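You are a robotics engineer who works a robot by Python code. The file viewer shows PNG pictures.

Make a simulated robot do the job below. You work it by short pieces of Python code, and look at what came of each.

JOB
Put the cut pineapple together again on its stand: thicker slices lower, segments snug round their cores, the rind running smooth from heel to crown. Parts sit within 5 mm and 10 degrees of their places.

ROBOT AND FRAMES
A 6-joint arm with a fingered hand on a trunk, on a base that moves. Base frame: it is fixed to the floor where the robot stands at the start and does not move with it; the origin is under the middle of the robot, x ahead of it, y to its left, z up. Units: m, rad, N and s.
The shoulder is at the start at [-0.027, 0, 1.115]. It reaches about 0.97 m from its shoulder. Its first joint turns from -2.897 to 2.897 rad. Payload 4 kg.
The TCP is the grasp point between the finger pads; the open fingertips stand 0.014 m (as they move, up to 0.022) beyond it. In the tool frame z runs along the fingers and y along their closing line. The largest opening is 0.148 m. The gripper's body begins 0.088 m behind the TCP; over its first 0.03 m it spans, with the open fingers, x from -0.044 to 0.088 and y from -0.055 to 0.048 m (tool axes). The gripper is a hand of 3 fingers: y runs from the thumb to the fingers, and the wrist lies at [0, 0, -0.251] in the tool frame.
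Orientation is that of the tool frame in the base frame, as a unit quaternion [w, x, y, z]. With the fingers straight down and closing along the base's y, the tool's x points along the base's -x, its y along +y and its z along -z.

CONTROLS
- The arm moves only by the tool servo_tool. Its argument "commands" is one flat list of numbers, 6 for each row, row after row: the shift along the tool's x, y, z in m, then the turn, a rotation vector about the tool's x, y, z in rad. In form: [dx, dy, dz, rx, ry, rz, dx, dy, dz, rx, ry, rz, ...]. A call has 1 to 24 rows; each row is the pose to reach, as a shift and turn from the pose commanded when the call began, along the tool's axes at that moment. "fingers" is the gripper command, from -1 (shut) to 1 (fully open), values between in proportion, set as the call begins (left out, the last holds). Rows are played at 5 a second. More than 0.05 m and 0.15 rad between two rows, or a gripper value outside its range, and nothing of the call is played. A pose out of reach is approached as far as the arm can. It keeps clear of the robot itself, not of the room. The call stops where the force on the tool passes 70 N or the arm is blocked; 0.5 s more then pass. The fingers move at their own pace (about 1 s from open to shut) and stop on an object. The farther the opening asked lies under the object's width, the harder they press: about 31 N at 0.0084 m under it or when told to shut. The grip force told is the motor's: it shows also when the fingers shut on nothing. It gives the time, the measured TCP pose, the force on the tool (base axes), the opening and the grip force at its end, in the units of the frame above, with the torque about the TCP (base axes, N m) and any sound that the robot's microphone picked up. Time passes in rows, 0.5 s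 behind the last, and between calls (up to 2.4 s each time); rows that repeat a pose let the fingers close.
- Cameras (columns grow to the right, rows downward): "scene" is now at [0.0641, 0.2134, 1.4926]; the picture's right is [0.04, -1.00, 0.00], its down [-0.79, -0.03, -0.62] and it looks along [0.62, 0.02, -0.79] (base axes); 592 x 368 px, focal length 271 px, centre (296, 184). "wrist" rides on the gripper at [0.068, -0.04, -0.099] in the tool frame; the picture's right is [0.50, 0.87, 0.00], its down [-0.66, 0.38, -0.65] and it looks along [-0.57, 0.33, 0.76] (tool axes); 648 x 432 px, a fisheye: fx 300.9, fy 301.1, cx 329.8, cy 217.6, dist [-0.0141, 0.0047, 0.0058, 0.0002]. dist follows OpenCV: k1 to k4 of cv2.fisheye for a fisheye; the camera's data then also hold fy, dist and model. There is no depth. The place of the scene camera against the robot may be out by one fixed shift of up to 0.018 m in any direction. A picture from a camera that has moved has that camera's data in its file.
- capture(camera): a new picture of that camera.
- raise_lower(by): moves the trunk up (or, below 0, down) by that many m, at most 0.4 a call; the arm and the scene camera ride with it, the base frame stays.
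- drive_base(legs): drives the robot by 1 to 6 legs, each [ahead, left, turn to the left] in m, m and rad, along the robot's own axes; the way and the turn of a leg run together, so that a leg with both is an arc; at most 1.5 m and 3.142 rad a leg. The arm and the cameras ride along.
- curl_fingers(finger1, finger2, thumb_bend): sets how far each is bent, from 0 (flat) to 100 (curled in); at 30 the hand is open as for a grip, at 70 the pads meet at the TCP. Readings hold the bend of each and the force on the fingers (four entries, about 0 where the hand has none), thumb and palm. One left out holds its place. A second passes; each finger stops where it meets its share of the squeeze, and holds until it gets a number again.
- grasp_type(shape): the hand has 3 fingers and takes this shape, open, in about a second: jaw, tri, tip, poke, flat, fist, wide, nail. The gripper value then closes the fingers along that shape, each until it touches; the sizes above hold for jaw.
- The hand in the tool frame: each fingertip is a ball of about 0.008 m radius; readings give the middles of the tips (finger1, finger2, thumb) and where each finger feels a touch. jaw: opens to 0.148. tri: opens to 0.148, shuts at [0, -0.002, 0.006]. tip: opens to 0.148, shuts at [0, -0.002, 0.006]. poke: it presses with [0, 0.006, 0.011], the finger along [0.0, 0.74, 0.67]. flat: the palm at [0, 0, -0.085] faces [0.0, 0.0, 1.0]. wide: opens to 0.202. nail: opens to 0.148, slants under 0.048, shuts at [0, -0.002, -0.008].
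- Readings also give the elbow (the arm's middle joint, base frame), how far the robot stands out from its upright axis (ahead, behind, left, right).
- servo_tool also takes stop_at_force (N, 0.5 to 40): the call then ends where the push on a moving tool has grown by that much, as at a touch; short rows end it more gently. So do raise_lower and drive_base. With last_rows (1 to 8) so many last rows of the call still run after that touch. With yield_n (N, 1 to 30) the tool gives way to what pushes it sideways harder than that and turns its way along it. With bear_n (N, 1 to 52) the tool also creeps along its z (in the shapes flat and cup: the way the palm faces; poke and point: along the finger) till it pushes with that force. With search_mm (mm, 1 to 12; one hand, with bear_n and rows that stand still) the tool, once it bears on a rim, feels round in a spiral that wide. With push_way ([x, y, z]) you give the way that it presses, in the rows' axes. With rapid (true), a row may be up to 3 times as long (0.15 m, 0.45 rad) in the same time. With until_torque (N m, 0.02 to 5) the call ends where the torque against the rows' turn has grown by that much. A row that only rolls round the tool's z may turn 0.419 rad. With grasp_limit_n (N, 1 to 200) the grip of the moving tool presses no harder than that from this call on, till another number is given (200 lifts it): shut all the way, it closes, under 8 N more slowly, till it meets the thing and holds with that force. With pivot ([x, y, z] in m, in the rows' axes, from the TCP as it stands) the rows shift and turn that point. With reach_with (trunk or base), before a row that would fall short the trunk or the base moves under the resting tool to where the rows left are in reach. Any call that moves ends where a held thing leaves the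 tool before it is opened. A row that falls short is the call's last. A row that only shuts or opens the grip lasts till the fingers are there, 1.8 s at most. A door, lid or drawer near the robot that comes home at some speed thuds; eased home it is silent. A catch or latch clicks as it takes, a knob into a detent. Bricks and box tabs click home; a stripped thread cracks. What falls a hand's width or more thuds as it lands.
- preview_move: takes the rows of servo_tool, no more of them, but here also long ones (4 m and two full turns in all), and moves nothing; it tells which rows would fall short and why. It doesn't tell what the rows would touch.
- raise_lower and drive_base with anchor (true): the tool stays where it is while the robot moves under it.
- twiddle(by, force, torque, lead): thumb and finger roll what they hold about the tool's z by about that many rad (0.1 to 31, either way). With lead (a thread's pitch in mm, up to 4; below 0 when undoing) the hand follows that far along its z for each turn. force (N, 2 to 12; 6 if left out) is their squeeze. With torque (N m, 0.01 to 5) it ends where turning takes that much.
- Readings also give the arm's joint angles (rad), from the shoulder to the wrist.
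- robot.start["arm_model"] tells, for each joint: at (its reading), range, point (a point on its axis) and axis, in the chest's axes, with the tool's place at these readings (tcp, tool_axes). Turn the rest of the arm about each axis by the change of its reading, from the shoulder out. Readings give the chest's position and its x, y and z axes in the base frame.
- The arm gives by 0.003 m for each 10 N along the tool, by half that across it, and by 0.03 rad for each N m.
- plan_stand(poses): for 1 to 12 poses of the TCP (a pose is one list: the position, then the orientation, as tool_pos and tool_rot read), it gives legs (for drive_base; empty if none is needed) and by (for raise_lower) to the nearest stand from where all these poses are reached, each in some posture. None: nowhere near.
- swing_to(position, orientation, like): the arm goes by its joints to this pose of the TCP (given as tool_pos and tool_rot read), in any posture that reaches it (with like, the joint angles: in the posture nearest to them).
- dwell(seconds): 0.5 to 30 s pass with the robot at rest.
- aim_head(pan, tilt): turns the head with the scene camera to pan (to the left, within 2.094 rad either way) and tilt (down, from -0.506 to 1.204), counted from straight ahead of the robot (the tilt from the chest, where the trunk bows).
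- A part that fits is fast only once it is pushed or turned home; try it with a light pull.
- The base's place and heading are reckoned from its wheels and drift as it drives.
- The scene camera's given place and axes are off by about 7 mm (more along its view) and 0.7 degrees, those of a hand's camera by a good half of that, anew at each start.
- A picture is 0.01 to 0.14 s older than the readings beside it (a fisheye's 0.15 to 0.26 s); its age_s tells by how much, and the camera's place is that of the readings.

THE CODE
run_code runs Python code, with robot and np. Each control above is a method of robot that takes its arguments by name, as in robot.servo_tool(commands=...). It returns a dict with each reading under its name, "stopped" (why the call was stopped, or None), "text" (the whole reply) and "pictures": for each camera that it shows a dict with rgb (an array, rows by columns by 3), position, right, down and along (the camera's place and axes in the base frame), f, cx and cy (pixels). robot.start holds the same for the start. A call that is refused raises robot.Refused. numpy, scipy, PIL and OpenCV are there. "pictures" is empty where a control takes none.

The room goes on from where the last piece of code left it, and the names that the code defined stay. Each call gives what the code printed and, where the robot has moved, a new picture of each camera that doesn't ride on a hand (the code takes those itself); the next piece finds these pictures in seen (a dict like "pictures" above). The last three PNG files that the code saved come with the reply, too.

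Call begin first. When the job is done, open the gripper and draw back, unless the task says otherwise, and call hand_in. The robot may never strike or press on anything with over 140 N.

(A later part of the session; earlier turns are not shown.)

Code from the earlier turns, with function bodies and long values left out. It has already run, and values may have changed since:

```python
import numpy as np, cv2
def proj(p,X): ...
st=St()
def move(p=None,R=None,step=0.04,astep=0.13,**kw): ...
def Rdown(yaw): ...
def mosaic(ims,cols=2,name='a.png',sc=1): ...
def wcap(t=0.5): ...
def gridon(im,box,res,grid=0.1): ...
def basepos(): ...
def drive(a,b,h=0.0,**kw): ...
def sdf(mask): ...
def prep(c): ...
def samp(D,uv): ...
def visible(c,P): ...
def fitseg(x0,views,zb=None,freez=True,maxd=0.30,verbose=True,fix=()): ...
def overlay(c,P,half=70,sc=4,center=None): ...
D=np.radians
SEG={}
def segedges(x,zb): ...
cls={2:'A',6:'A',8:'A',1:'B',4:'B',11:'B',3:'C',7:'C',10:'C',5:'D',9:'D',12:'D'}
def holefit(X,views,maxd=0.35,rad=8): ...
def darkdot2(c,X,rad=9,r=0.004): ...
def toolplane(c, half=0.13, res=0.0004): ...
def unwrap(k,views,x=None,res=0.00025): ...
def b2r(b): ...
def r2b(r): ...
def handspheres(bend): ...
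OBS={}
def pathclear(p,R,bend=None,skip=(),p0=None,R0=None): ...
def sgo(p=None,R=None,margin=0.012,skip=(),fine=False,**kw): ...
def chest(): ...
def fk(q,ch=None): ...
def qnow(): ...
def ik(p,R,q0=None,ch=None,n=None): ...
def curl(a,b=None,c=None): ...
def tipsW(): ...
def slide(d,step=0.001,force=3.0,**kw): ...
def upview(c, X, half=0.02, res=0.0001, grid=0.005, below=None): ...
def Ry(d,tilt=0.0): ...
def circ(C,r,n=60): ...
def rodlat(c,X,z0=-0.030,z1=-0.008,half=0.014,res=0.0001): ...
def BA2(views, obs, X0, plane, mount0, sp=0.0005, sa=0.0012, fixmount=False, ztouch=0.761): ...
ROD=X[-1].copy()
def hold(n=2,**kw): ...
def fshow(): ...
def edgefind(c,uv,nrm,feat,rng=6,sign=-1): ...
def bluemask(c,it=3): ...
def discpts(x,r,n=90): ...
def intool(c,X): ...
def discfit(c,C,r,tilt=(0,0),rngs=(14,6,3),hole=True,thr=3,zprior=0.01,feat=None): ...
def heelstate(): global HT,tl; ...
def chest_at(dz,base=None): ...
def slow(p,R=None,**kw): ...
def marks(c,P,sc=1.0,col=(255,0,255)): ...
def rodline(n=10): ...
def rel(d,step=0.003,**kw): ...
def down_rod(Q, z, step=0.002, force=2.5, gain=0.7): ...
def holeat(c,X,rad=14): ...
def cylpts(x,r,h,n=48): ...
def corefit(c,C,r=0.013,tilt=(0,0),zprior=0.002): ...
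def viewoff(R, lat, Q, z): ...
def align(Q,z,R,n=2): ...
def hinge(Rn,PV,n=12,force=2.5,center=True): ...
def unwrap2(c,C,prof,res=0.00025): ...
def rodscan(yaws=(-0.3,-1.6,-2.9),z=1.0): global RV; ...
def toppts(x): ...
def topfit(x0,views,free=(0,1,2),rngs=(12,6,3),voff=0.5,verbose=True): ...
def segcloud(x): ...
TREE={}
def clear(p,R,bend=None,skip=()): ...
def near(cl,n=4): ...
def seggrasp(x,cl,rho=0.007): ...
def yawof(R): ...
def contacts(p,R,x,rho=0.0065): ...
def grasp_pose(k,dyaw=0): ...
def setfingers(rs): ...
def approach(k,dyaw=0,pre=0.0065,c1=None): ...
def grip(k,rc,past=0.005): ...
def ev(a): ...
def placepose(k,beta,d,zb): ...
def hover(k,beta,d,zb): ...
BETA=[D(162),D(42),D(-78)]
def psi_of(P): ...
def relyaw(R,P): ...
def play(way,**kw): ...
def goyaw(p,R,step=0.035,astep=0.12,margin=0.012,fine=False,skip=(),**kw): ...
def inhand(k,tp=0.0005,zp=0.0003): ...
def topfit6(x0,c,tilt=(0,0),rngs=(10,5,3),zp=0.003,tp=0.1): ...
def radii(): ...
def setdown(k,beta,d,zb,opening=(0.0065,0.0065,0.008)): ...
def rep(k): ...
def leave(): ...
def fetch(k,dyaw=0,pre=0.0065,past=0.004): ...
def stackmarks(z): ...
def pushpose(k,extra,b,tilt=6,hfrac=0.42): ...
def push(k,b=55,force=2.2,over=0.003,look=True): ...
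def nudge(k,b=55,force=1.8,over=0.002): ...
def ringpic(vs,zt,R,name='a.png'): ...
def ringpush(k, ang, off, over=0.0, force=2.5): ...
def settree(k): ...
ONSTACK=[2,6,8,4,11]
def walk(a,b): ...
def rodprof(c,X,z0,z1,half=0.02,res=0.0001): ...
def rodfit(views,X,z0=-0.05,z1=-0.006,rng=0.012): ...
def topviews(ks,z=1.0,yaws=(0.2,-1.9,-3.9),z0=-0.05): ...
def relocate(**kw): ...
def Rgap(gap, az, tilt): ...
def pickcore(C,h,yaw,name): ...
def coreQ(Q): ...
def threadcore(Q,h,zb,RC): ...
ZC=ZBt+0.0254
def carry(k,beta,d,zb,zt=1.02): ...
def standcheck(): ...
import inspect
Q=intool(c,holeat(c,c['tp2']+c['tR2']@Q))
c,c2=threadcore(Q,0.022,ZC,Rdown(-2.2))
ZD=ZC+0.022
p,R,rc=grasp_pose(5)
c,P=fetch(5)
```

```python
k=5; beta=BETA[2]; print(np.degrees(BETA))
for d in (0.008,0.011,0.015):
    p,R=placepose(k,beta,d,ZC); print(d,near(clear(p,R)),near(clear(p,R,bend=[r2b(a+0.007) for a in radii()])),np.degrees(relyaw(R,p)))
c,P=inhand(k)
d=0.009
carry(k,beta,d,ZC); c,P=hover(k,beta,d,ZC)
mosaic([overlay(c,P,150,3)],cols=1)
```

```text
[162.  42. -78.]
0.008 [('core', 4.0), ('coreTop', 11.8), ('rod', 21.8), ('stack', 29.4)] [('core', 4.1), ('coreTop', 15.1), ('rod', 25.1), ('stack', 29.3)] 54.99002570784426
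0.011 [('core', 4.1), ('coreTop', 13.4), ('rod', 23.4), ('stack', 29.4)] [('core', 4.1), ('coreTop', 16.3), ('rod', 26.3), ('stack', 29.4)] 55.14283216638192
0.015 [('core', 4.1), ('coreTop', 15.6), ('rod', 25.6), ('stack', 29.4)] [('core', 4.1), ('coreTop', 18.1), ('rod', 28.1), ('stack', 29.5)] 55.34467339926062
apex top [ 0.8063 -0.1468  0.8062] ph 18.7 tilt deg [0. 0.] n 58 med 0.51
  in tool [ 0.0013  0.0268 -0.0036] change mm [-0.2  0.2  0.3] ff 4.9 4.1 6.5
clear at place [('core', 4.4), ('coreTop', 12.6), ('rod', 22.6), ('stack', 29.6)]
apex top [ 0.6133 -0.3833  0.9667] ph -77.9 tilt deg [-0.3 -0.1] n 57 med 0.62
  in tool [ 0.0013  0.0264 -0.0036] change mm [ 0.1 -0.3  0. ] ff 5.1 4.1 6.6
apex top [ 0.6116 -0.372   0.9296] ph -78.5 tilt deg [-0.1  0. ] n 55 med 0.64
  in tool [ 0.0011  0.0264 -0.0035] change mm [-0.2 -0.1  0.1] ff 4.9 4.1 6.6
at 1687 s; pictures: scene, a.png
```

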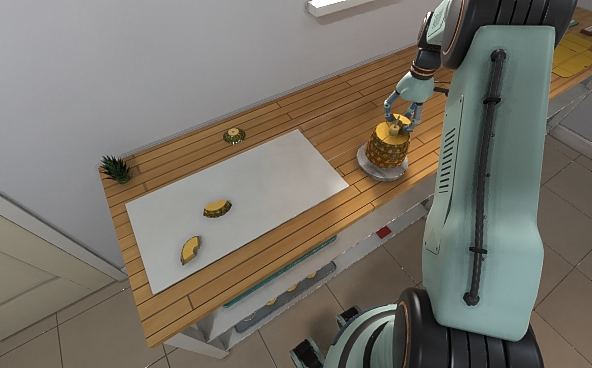

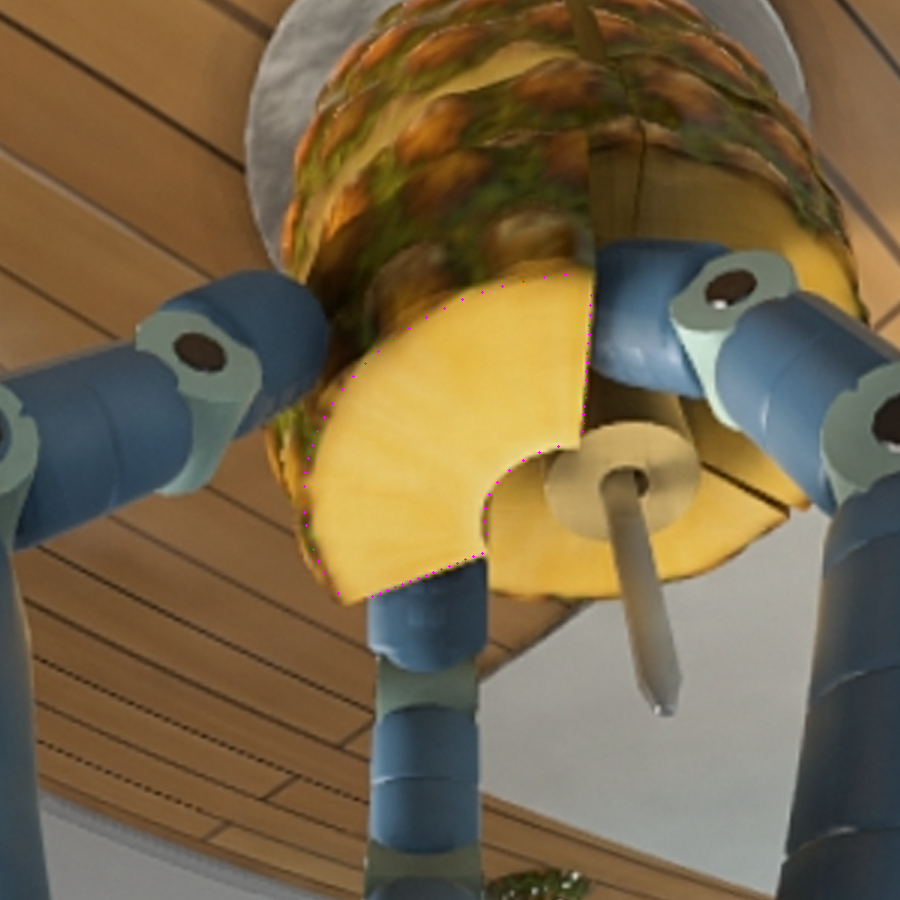

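```python
d=0.015
p,R=placepose(k,beta,d,ZC); sgo(p+[0,0,0.010],R,margin=0.002,fine=True,step=0.004)
c=setdown(k,beta,d,ZC); ONSTACK.append(k)
mosaic([overlay(c,toppts(SEG[k])[0],150,3)],cols=1)
```

```text
STOPPED: stopped in row 5: the force on the tool changed by as much as was asked; the commanded pose now lies on the row's line, as far along as the tool got
down: above plan mm 1.8 F [-0.05, -0.14, 0.24]
bend [52.0, 53.0, 57.0] ff [0.1, 0.1, 0.0, 0.0, 0.0, 0.1] gf 0.1 F [-0.5479 -0.3871 -1.5   ] tips [[0.0353, 0.0199, 0.0054], [-0.034, 0.0193, 0.0054], [-0.0002, -0.0317, 0.0056]] {}
c 0.6132 -0.3775 ph  -78.0 al 117.0 ri 13.7 Rt 40.2 top 0.9182 n [66] med 0.25
seg 5 out 14.7 side 0.4 mm, angle -78.0
at 1698 s; pictures: scene, a.png
```

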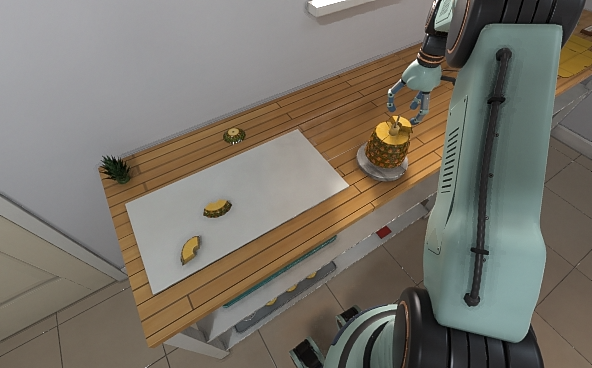

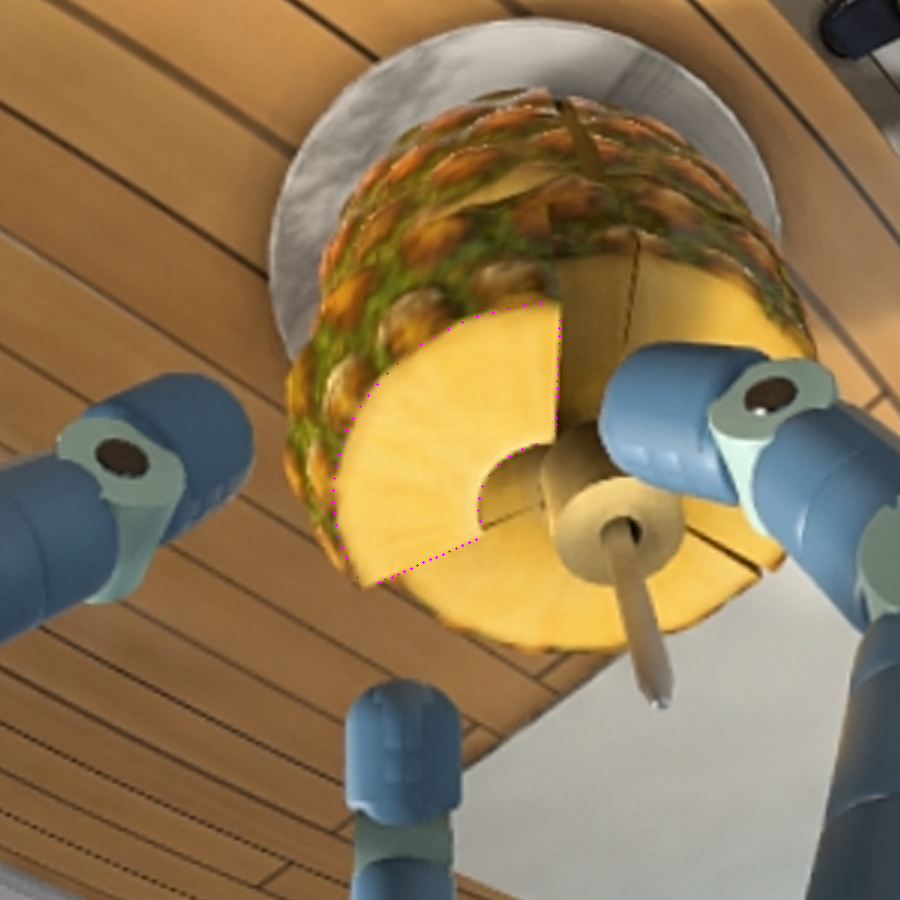

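```python
k=9; p,R,rc=grasp_pose(k); print(p,rc,np.degrees(relyaw(R,p)))
c,P=fetch(k)
mosaic([overlay(c,P,130,3)],cols=1)
beta=BETA[1]
for d in (0.013,0.015):
    p,R=placepose(k,beta,d,ZC); print(d,near(clear(p,R)),near(clear(p,R,bend=[r2b(a+0.0065) for a in radii()])),np.degrees(relyaw(R,p)))
```

```text
[0.7188 0.1881 0.783 ] [0.0325 0.0325 0.0275] -112.95916601076601
c 0.7439 0.1843 ph  173.0 al 117.0 ri 13.7 Rt 40.2 top 0.7880 n [71, 71] med 0.12
moved [-1.3 -0.3] 0.5
c 0.7433 0.1839 ph  172.9 al 117.0 ri 13.7 Rt 40.2 top 0.7880 n [71, 71] med 0.13
contact radii [0.0325 0.0325 0.0275] clear [('board', 3.0), ('s9', 4.1), ('table', 8.0), ('cap', 226.2)] ('board', np.float64(0.003))
bend [56.0, 57.0, 61.0] ff [5.4, 4.9, 0.0, 0.0, 7.0, 0.1] gf 8.7 F [0.0536 0.3117 0.    ] tips [[0.0288, 0.0171, 0.0065], [-0.0265, 0.0172, 0.0067], [-0.0001, -0.0238, 0.006]] {'touch': [[0.0257, 0.0116, 0.0072], [-0.0243, 0.0116, 0.0073], [0.0014, -0.019, 0.008]]}
apex top [0.7468 0.184  0.7874] ph 174.3 tilt deg [ 0. -0.] n 50 med 0.37
  in tool [ 0.0003  0.0283 -0.0047] change mm [0.2 3.1 0.2] ff 5.6 5.2 7.6
apex top [0.7452 0.1836 0.8068] ph 174.1 tilt deg [-0. -0.] n 51 med 0.33
  in tool [ 0.0003  0.0279 -0.0046] change mm [-0.  -0.4  0.1] ff 5.4 4.9 7.3
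weight [-0.25, 0.29, -0.44]
0.013 [('core', 3.3), ('s5', 4.4), ('coreTop', 16.3), ('rod', 26.3)] [('s5', 0.2), ('core', 3.3), ('coreTop', 19.1), ('stack', 28.7)] -190.1984892886942
0.015 [('core', 3.3), ('s5', 6.1), ('coreTop', 17.5), ('rod', 27.5)] [('s5', 1.8), ('core', 3.3), ('coreTop', 20.1), ('stack', 28.7)] -190.38792836334974
at 1722 s; pictures: scene, a.png
```

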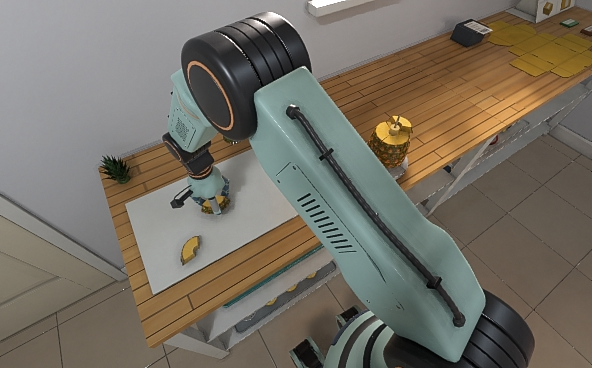

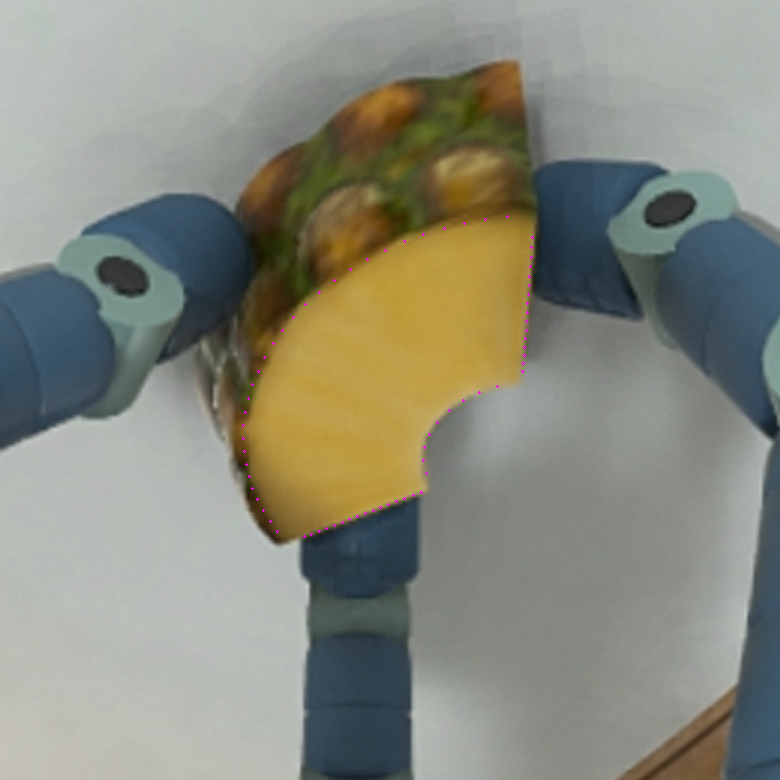

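```python
d=0.015
carry(k,beta,d,ZC); c,P=hover(k,beta,d,ZC)
mosaic([overlay(c,np.r_[P,toppts(SEG[5])[0]],160,3)],cols=1)
```

```text
clear at place [('core', 3.3), ('s5', 6.1), ('coreTop', 17.5), ('rod', 27.5)]
apex top [ 0.6273 -0.3445  0.9673] ph 42.2 tilt deg [-0.3 -0.3] n 53 med 0.42
  in tool [ 0.0008  0.0275 -0.0046] change mm [ 0.6 -0.4 -0. ] ff 5.1 4.7 7.1
apex top [ 0.6199 -0.3531  0.9301] ph 41.2 tilt deg [-0.1  0.1] n 53 med 0.35
  in tool [ 0.0006  0.0275 -0.0046] change mm [-0.2 -0.1 -0. ] ff 5.2 4.6 7.1
at 1735 s; pictures: scene, a.png
```

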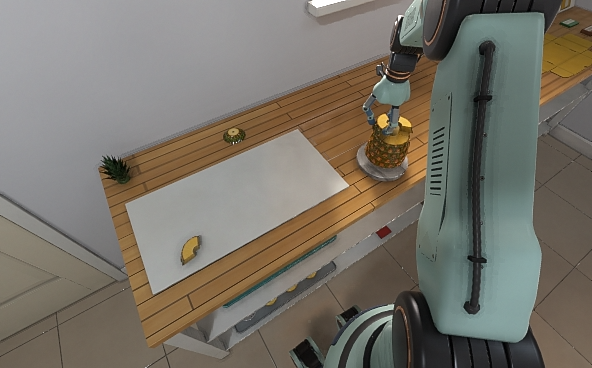

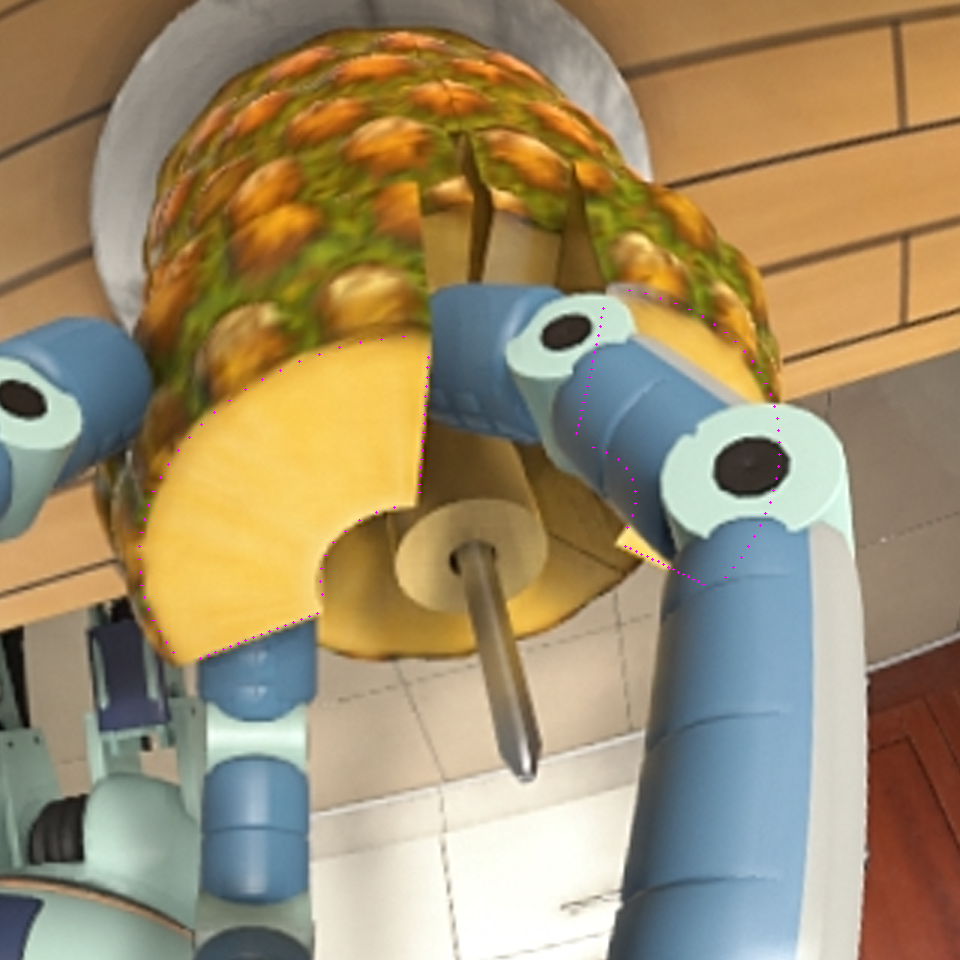

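```python
c=setdown(k,beta,d,ZC,opening=(0.0055,0.0055,0.008)); ONSTACK.append(k)
mosaic([overlay(c,np.r_[toppts(SEG[k])[0],toppts(SEG[5])[0]],150,3)],cols=1)
```

```text
STOPPED: stopped in row 10: the force on the tool changed by as much as was asked; the commanded pose now lies on the row's line, as far along as the tool got
down: above plan mm -0.5 F [0.25, 0.15, 0.47]
bend [52.0, 54.0, 57.0] ff [0.0, 0.0, 0.1, 0.0, 0.0, 0.0] gf 0.0 F [0.2299 0.2172 0.    ] tips [[0.0357, 0.0209, 0.0057], [-0.0324, 0.0195, 0.0066], [0.0002, -0.0319, 0.0058]] {}
c 0.6216 -0.3545 ph   41.5 al 117.0 ri 13.7 Rt 40.2 top 0.9182 n [71] med 0.23
seg 9 out 14.7 side -1.4 mm, angle 41.5
at 1745 s; pictures: scene, a.png
```

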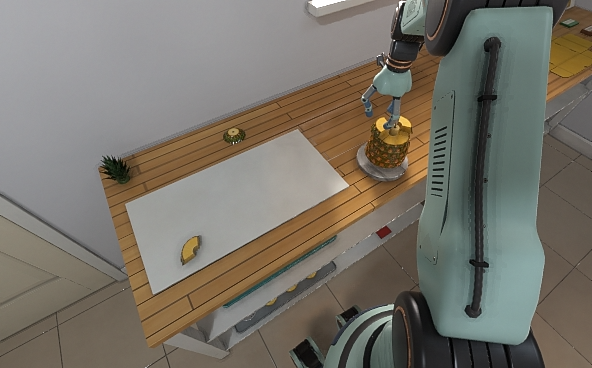

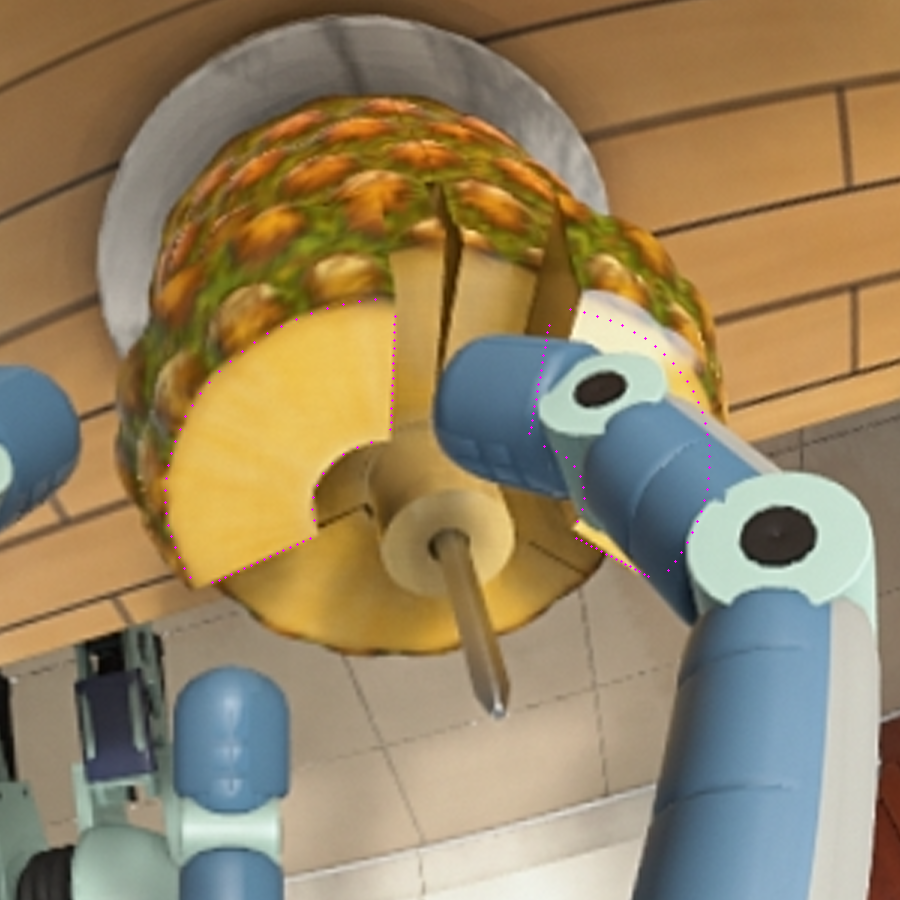

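```python
vs=topviews([],z=1.02,z0=-0.04)
for j in (5,9):
    SEG[j]=topfit(SEG[j],vs); settree(j); rep(j)
ringpic(vs,ZD,0.0402)
```

```text
rod [ 0.6097 -0.3633] (offset mm, score, rival) [(-0.4, 4.1, 3.5), (-0.4, 6.3, 3.2), (-0.3, 8.6, 3.8)]
rod moved mm [-0.  -0.1  0. ]
c 0.6154 -0.3786 ph  -83.4 al 117.0 ri 13.7 Rt 40.2 top 0.9182 n [71, 71, 71] med 0.13
seg 5 out 15.8 side 3.9 mm, angle -83.4
c 0.6221 -0.3545 ph   41.1 al 117.0 ri 13.7 Rt 40.2 top 0.9182 n [71, 71, 71] med 0.18
seg 9 out 15.1 side -1.5 mm, angle 41.1
at 1760 s; pictures: scene, a.png
```

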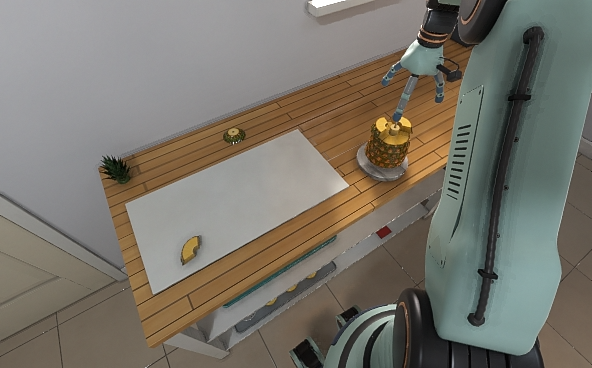

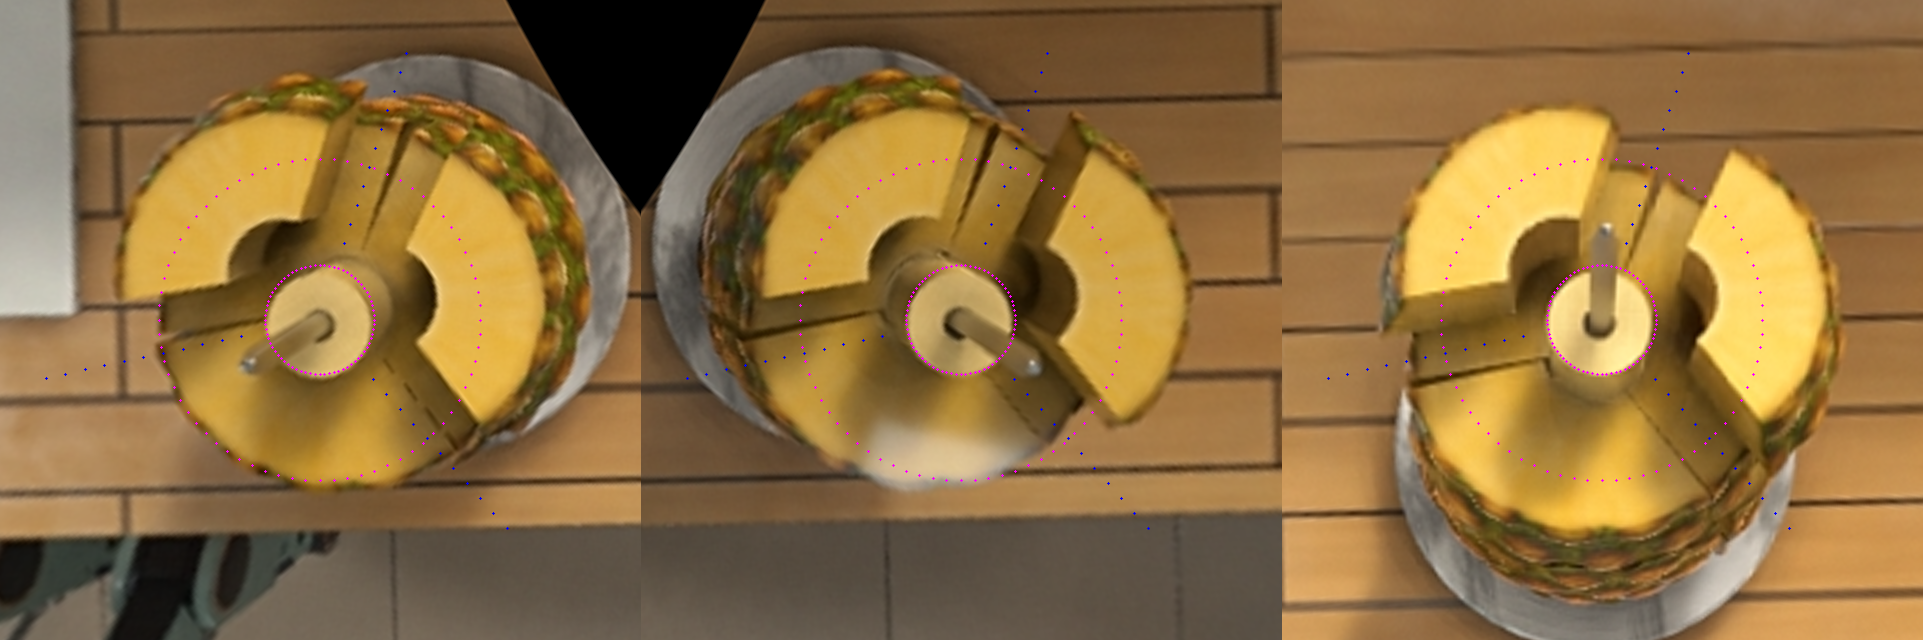

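```python
k=12; p,R,rc=grasp_pose(k); print(p,rc,np.degrees(relyaw(R,p)))
c,P=fetch(k)
mosaic([overlay(c,P,130,3)],cols=1)
for d in (0.015,0.0165,0.018):
  for db in (-4,-2,0,2):
    beta=BETA[0]+D(db); p,R=placepose(k,beta,d,ZC); a=clear(p,R); b=clear(p,R,bend=[r2b(x+0.0045) for x in radii()])
    print(d,db,[round(1000*float(z[n]),1) for z in (a,b) for n in ('s5','s9','core')],np.degrees(relyaw(R,p)).round())
print(radii())
```

```text
[0.6364 0.2969 0.783 ] [0.0325 0.0325 0.0275] -256.9878794020146
c 0.6138 0.2781 ph   42.8 al 117.0 ri 13.7 Rt 40.2 top 0.7880 n [71, 71] med 0.12
moved [-3. -1.] 0.4
c 0.6138 0.2785 ph   42.7 al 117.0 ri 13.7 Rt 40.2 top 0.7880 n [71, 71] med 0.22
contact radii [0.0325 0.0325 0.0275] clear [('board', 3.0), ('s12', 4.1), ('table', 8.0), ('crown', 232.4)] ('board', np.float64(0.003))
bend [56.0, 56.0, 61.0] ff [6.4, 5.3, 0.0, 0.1, 7.7, 0.1] gf 9.4 F [-0.189  -0.3526  1.6   ] tips [[0.0275, 0.018, 0.0071], [-0.0277, 0.0175, 0.0071], [-0.0001, -0.0247, 0.0065]] {'touch': [[0.0267, 0.0129, 0.0074], [-0.0247, 0.0119, 0.0071], [0.0003, -0.0184, 0.0082]]}
apex top [0.612  0.278  0.7879] ph 42.9 tilt deg [-0. -0.] n 56 med 0.47
  in tool [ 0.      0.0286 -0.0057] change mm [-0.8  1.5  0.6] ff 6.2 5.2 7.9
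apex top [0.6127 0.2774 0.8077] ph 43.3 tilt deg [ 0. -0.] n 55 med 0.91
  in tool [ 0.0003  0.0281 -0.0052] change mm [ 0.2 -0.5  0.5] ff 5.2 5.0 7.2
weight [-0.04, -0.22, -0.37]
0.015 -4 [9.9, 5.3, 2.7, 6.6, 2.9, 2.6] -68.0
0.015 -2 [8.5, 6.6, 2.7, 5.1, 4.3, 2.6] -66.0
0.015 0 [7.2, 7.9, 2.7, 3.7, 5.7, 2.6] -64.0
0.015 2 [5.9, 9.2, 2.7, 2.3, 7.2, 2.6] -62.0
0.0165 -4 [11.1, 6.4, 2.7, 7.8, 4.1, 2.6] -68.0
0.0165 -2 [9.7, 7.7, 2.7, 6.3, 5.6, 2.6] -66.0
0.0165 0 [8.3, 9.1, 2.7, 4.9, 7.0, 2.6] -64.0
0.0165 2 [7.0, 10.5, 2.7, 3.4, 8.5, 2.6] -62.0
0.018 -4 [12.3, 7.5, 2.7, 9.1, 5.3, 2.6] -68.0
0.018 -2 [10.9, 8.9, 2.7, 7.6, 6.8, 2.6] -66.0
0.018 0 [9.5, 10.3, 2.7, 6.0, 8.3, 2.6] -64.0
0.018 2 [8.1, 11.7, 2.7, 4.5, 9.7, 2.6] -62.0
[0.0329 0.0328 0.0247]
at 1785 s; pictures: scene, a.png
```

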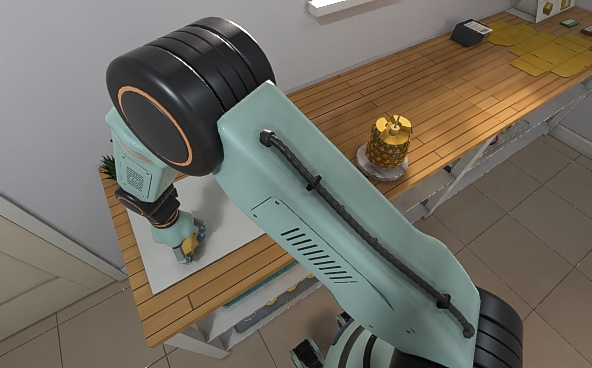

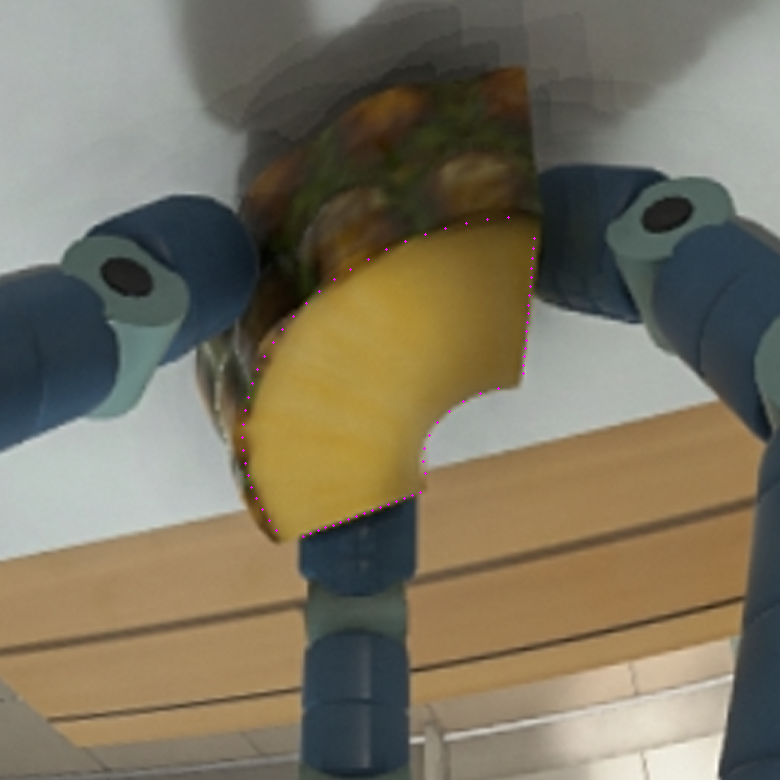

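```python
d=0.016; beta=BETA[0]+D(-1)
carry(k,beta,d,ZC); c,P=hover(k,beta,d,ZC)
mosaic([overlay(c,np.r_[P,toppts(SEG[5])[0],toppts(SEG[9])[0]],160,3)],cols=1)
```

```text
clear at place [('core', 2.7), ('s9', 8.0), ('s5', 8.6), ('coreTop', 18.3)]
apex top [ 0.5852 -0.3552  0.9708] ph 160.4 tilt deg [ 0.  -0.3] n 60 med 0.42
  in tool [ 0.0004  0.0277 -0.0052] change mm [ 0.1 -0.4  0.1] ff 5.1 4.7 7.2
apex top [ 0.5957 -0.3594  0.9297] ph 161.0 tilt deg [ 0.2 -0.2] n 60 med 0.40
  in tool [ 0.0004  0.0278 -0.0051] change mm [0.  0.1 0.1] ff 5.1 4.7 7.2
at 1799 s; pictures: scene, a.png
```

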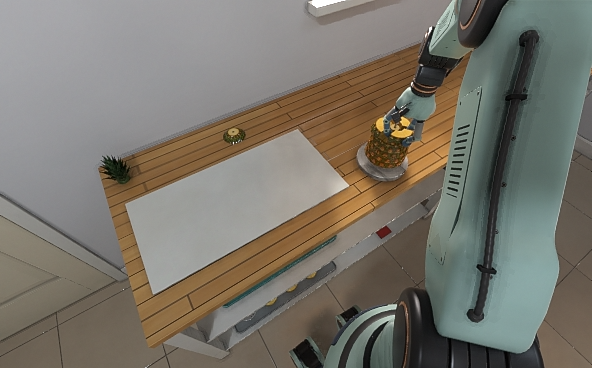

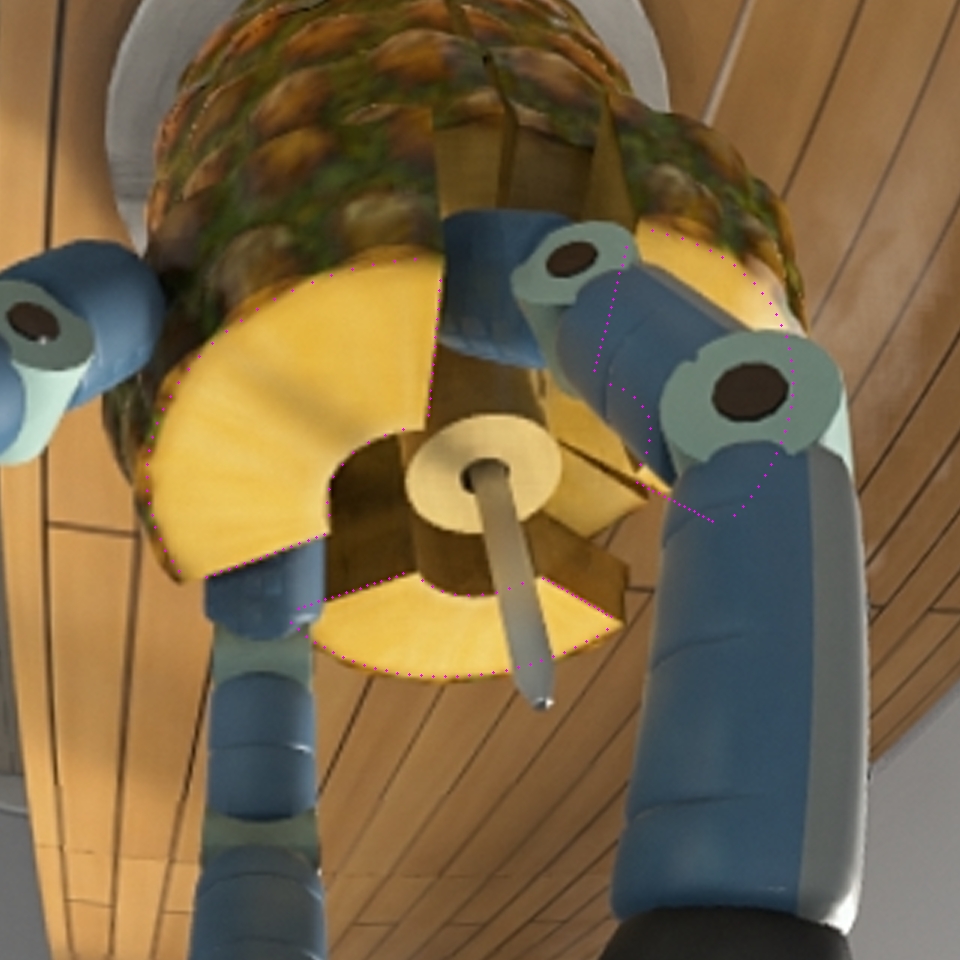

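```python
c=setdown(k,beta,d,ZC,opening=(0.0045,0.0045,0.008)); ONSTACK.append(k)
vs=topviews([],z=1.02,z0=-0.04)
for j in (5,9,12):
    SEG[j]=topfit(SEG[j],vs); settree(j); rep(j)
ringpic(vs,ZD,0.0402)
```

```text
STOPPED: stopped in row 6: the force on the tool changed by as much as was asked; the commanded pose now lies on the row's line, as far along as the tool got
down: above plan mm 0.1 F [0.22, 0.02, 0.44]
bend [55.0, 55.0, 57.0] ff [0.1, 0.0, 0.0, 0.1, 0.0, 0.0] gf 0.7 F [ 0.4407 -0.2362  0.    ] tips [[0.0304, 0.0186, 0.0066], [-0.0312, 0.0172, 0.0064], [0.0, -0.0315, 0.0055]] {}
c 0.5943 -0.3565 ph  160.6 al 117.0 ri 13.7 Rt 40.2 top 0.9182 n [71] med 0.22
seg 12 out 16.7 side -1.3 mm, angle 160.6
rod [ 0.6095 -0.3638] (offset mm, score, rival) [(-0.0, 7.7, 3.4), (-0.1, 7.3, 3.4), (-0.0, 5.9, 3.0)]
rod moved mm [-0.2 -0.5  0. ]
c 0.6147 -0.3799 ph  -81.3 al 117.0 ri 13.7 Rt 40.2 top 0.9182 n [71, 71, 71] med 0.12
seg 5 out 16.7 side 2.7 mm, angle -81.3
c 0.6220 -0.3546 ph   41.0 al 117.0 ri 13.7 Rt 40.2 top 0.9182 n [71, 71, 71] med 0.16
seg 9 out 15.5 side -1.3 mm, angle 41.0
c 0.5941 -0.3578 ph  160.3 al 117.0 ri 13.7 Rt 40.2 top 0.9182 n [71, 71, 71] med 0.17
seg 12 out 16.6 side -0.5 mm, angle 160.3
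at 1825 s; pictures: scene, a.png
```

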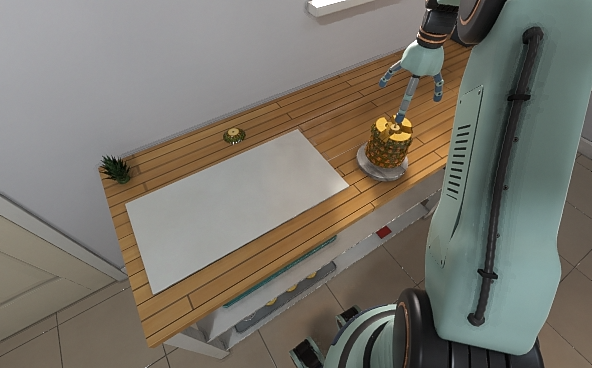

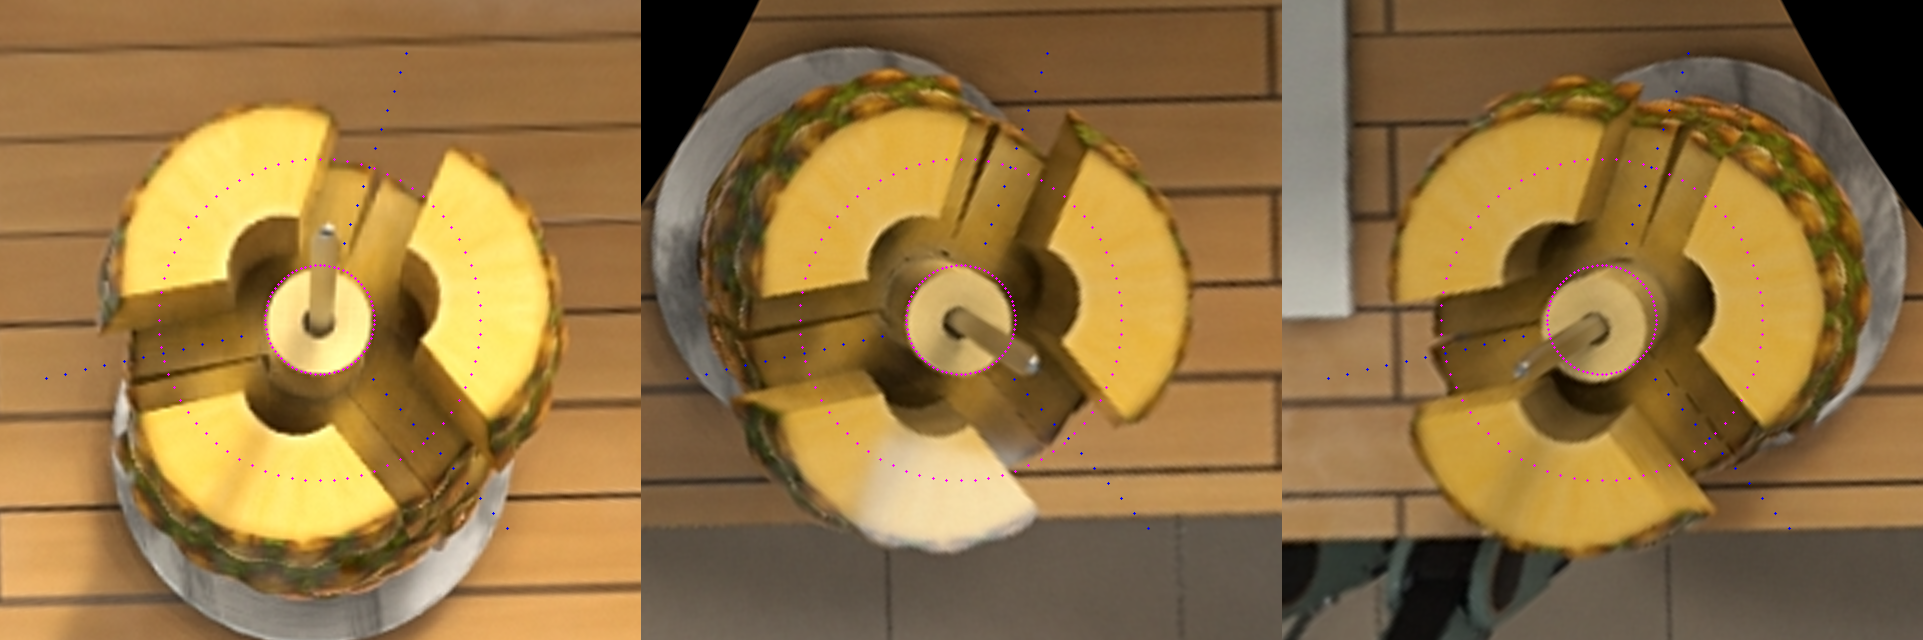

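```python
print(np.degrees(relyaw(st.R,st.p)))
for j in (5,9,12):
    p,R=pushpose(j,0.007,55); print(j,np.degrees(relyaw(R,p)),near(clear(p,R,bend=[55,55,58])))
    x=SEG[j]; pe=p-ev(x[2])*0.023; print('   end',near(clear(pe,R,bend=[55,55,58],skip=('s%d'%j,))))
c=push(5,over=-0.0003)
mosaic([overlay(c,np.r_[toppts(SEG[12])[0],toppts(SEG[5])[0],toppts(SEG[9])[0]],150,3)],cols=1)
```

```text
-223.64630710007475
5 55.83834677245726 [('s5', 4.4), ('core', 13.7), ('stack', 29.8), ('s12', 47.0)]
   end [('core', 3.5), ('s9', 25.9), ('s12', 26.1), ('stack', 28.9)]
9 -194.3718890342403 [('s9', 4.4), ('core', 13.3), ('stack', 29.7), ('s12', 45.8)]
   end [('core', 3.5), ('s12', 24.8), ('s5', 25.4), ('stack', 28.9)]
12 -63.2402531638109 [('s12', 4.4), ('core', 14.4), ('stack', 30.0), ('s9', 47.2)]
   end [('core', 3.5), ('s9', 25.4), ('s5', 26.6), ('stack', 28.9)]
seg 5 out 15.5 side 2.4 mm, angle -81.0
pushed 22.2 of 22.7 mm F 0.2 [0.1, 0.0]
seg 5 out -0.1 side 0.3 mm, angle -79.0
at 1851 s; pictures: scene, a.png
```

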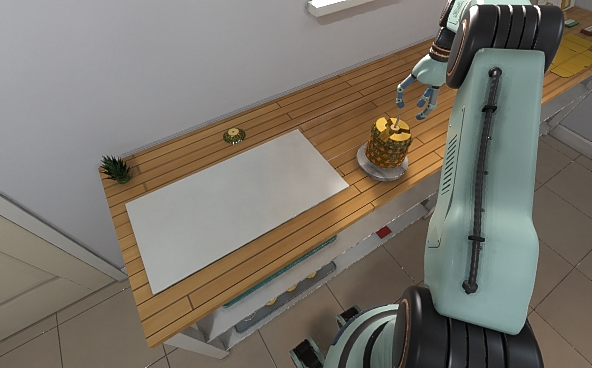

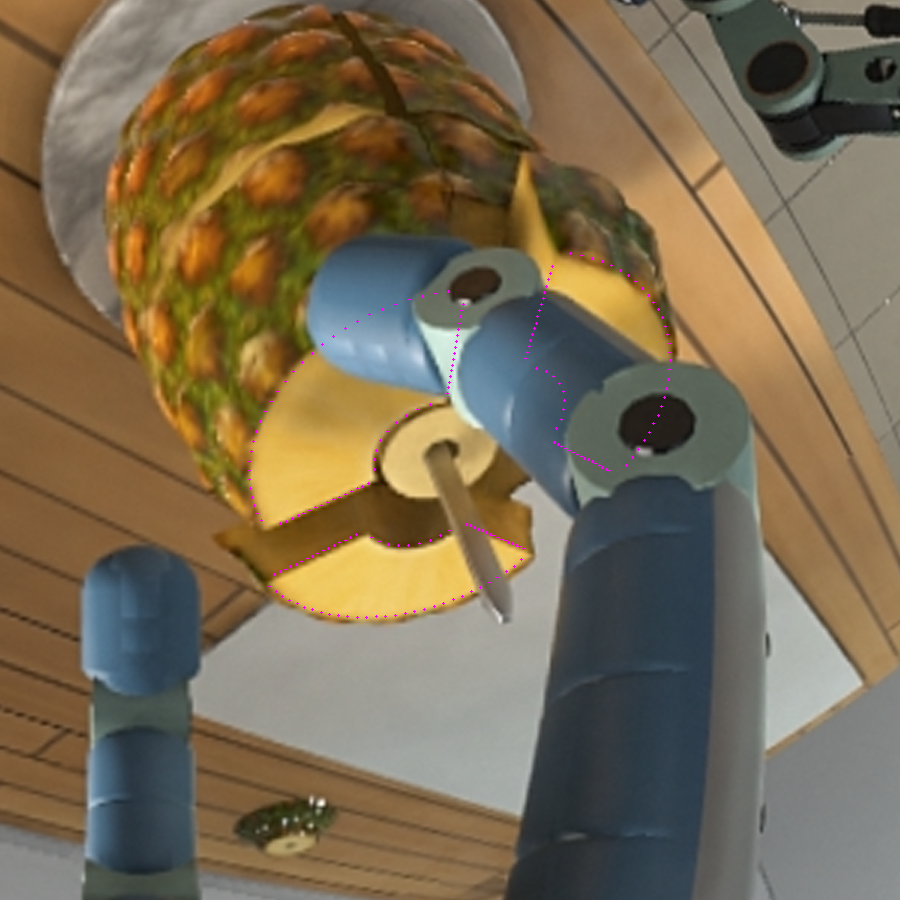

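```python
c1=push(12,over=-0.0003)
c2=push(9,over=-0.0003)
vs=topviews([],z=1.02,z0=-0.04)
for j in (5,9,12):
    SEG[j]=topfit(SEG[j],vs,rngs=(4,3)); settree(j); rep(j)
ringpic(vs,ZD,0.0402)
```

```text
seg 12 out 16.7 side -2.2 mm, angle 160.6
pushed 22.5 of 23.8 mm F -0.2 [0.2, 0.1]
seg 12 out -1.4 side -0.4 mm, angle 159.4
seg 9 out 16.0 side 0.0 mm, angle 41.2
pushed 23.0 of 23.0 mm F -0.1 [0.3, 0.4]
seg 9 out -0.6 side -0.8 mm, angle 40.5
rod [ 0.6093 -0.3634] (offset mm, score, rival) [(-0.2, 3.6, 1.7), (-0.2, 7.7, 3.0), (-0.3, 8.0, 2.5)]
rod moved mm [-0.2  0.4  0. ]
c 0.6095 -0.3644 ph  -79.4 al 117.0 ri 13.7 Rt 40.2 top 0.9182 n [69, 66, 69] med 0.21
seg 5 out 1.0 side -0.0 mm, angle -79.4
c 0.6098 -0.3637 ph   40.3 al 117.0 ri 13.7 Rt 40.2 top 0.9182 n [70, 65, 64] med 0.23
seg 9 out 0.2 side -0.5 mm, angle 40.3
c 0.6099 -0.3643 ph  159.9 al 117.0 ri 13.7 Rt 40.2 top 0.9182 n [63, 65, 64] med 0.29
seg 12 out -0.8 side 0.7 mm, angle 159.9
at 1900 s; pictures: scene, a.png
```

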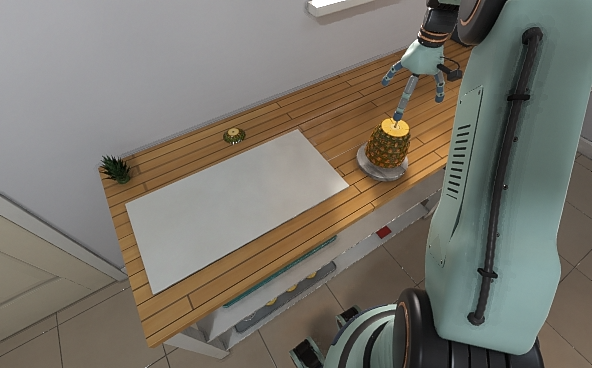

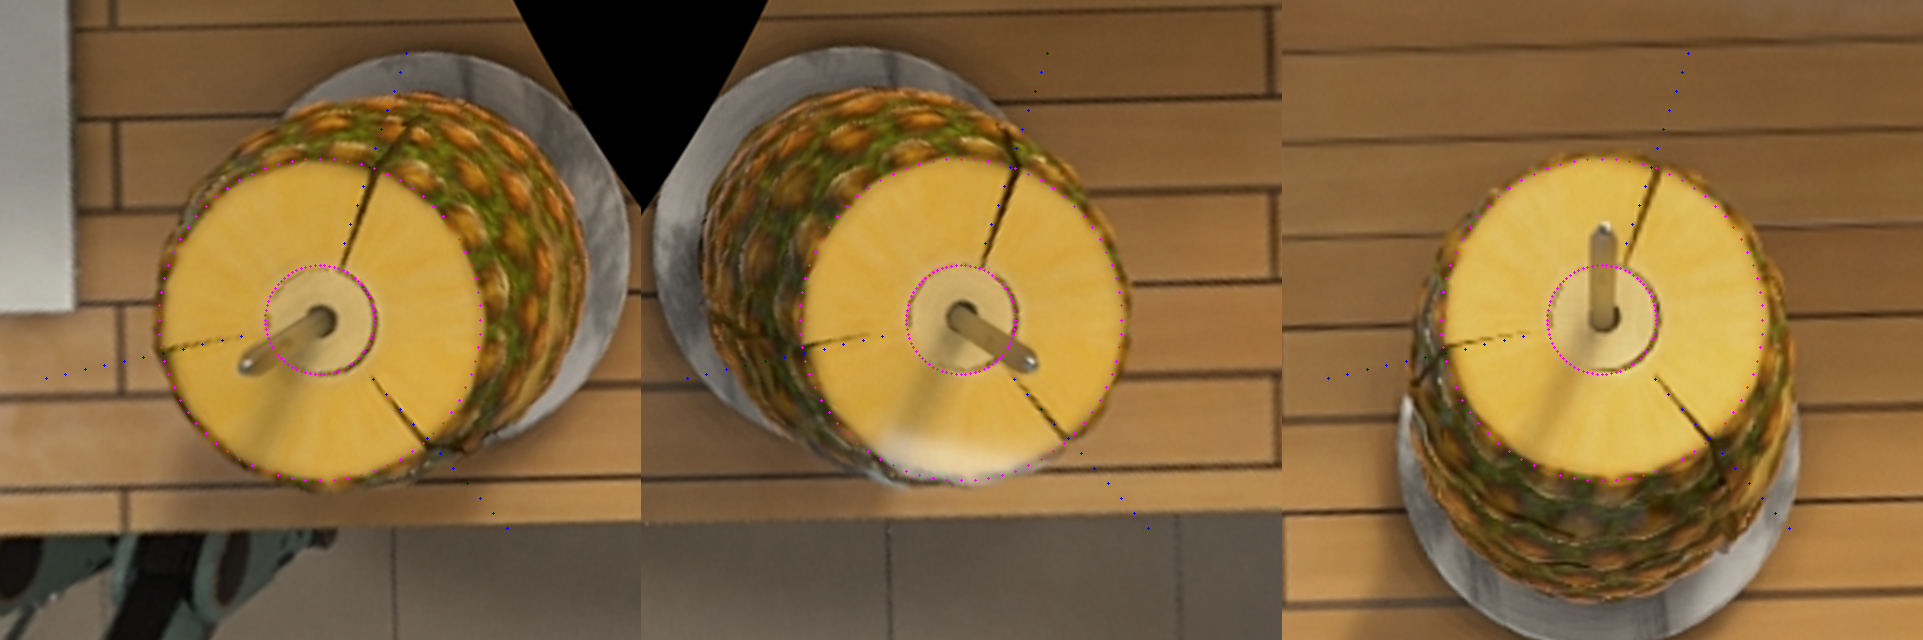

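```python
for j in (5,9,12): TREE.pop('s%d'%j,None)
OBS.pop('coreTop'); OBS['ringD']=(ROD,0.049,ZD)
print({j:(np.degrees(SEG[j][2]).round(),SEG[j][5:].round(4)) for j in ONSTACK})
def camaz_pose(azc,rad=0.03,z=1.0):
    # vertical tool, camera on the side azc of the stack
    v=np.array([0.068,-0.04,0]); best=None
    for y in np.arange(-np.pi,np.pi,0.005):
        w=Rdown(y)@v; e=abs(np.angle(np.exp(1j*(np.arctan2(w[1],w[0])-azc))))
        if best is None or e<best[0]: best=(e,y)
    return np.r_[ROD[:2]+ev(azc)[:2]*rad,z],Rdown(best[1])
for a in range(-180,180,30):
    p,R=camaz_pose(D(a)); print(a,np.degrees(relyaw(R,p)).round())
```

```text
{2: (np.float64(42.0), array([0.0645, 0.0624, 0.0342, 0.8073])), 6: (np.float64(162.0), array([0.0645, 0.0624, 0.0342, 0.8073])), 8: (np.float64(-77.0), array([0.0645, 0.0624, 0.0342, 0.8073])), 4: (np.float64(-89.0), array([0.0625, 0.0574, 0.0298, 0.8408])), 11: (np.float64(41.0), array([0.0625, 0.0574, 0.0298, 0.8408])), 1: (np.float64(163.0), array([0.0625, 0.0574, 0.0298, 0.8408])), 7: (np.float64(-82.0), array([0.0575, 0.0505, 0.0252, 0.8708])), 3: (np.float64(41.0), array([0.0575, 0.0505, 0.0252, 0.8708])), 10: (np.float64(162.0), array([0.0575, 0.0505, 0.0252, 0.8708])), 5: (np.float64(-79.0), array([0.0506, 0.0402, 0.022 , 0.8962])), 9: (np.float64(40.0), array([0.0506, 0.0402, 0.022 , 0.8962])), 12: (np.float64(160.0), array([0.0506, 0.0402, 0.022 , 0.8962]))}
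-180 14.0
-150 45.0
-120 75.0
-90 -256.0
-60 -227.0
-30 -198.0
0 -170.0
30 -141.0
60 -111.0
90 -80.0
120 -49.0
150 -17.0
at 1900 s; pictures: none, as the robot has not moved
```

```python
def sideviews(azs,rad=0.035,z=0.995):
    out=[]
    for a in azs:
        p,R=camaz_pose(D(a),rad,z); goyaw(p,R); out.append(wcap())
    return out
AZ=[-90,-50,10,70,130,-170,-130]
print(np.degrees(relyaw(st.R,st.p)))
if relyaw(st.R,st.p)>-1.5: AZ=AZ[::-1]
SV=sideviews(AZ)
ims=[overlay(c,np.array([np.r_[ROD[:2],ZC]]),105,3,center=proj(c,np.array([np.r_[ROD[:2],0.865]]))[0]) for c in SV]
for im,a in zip(ims,AZ): cv2.putText(im,str(a),(10,30),0,1,(255,255,255),2)
mosaic(ims[:4],cols=2,name='a.png'); mosaic(ims[4:],cols=2,name='b.png')
```

```text
11.60910225755272
at 1918 s; pictures: scene, a.png, b.png
```

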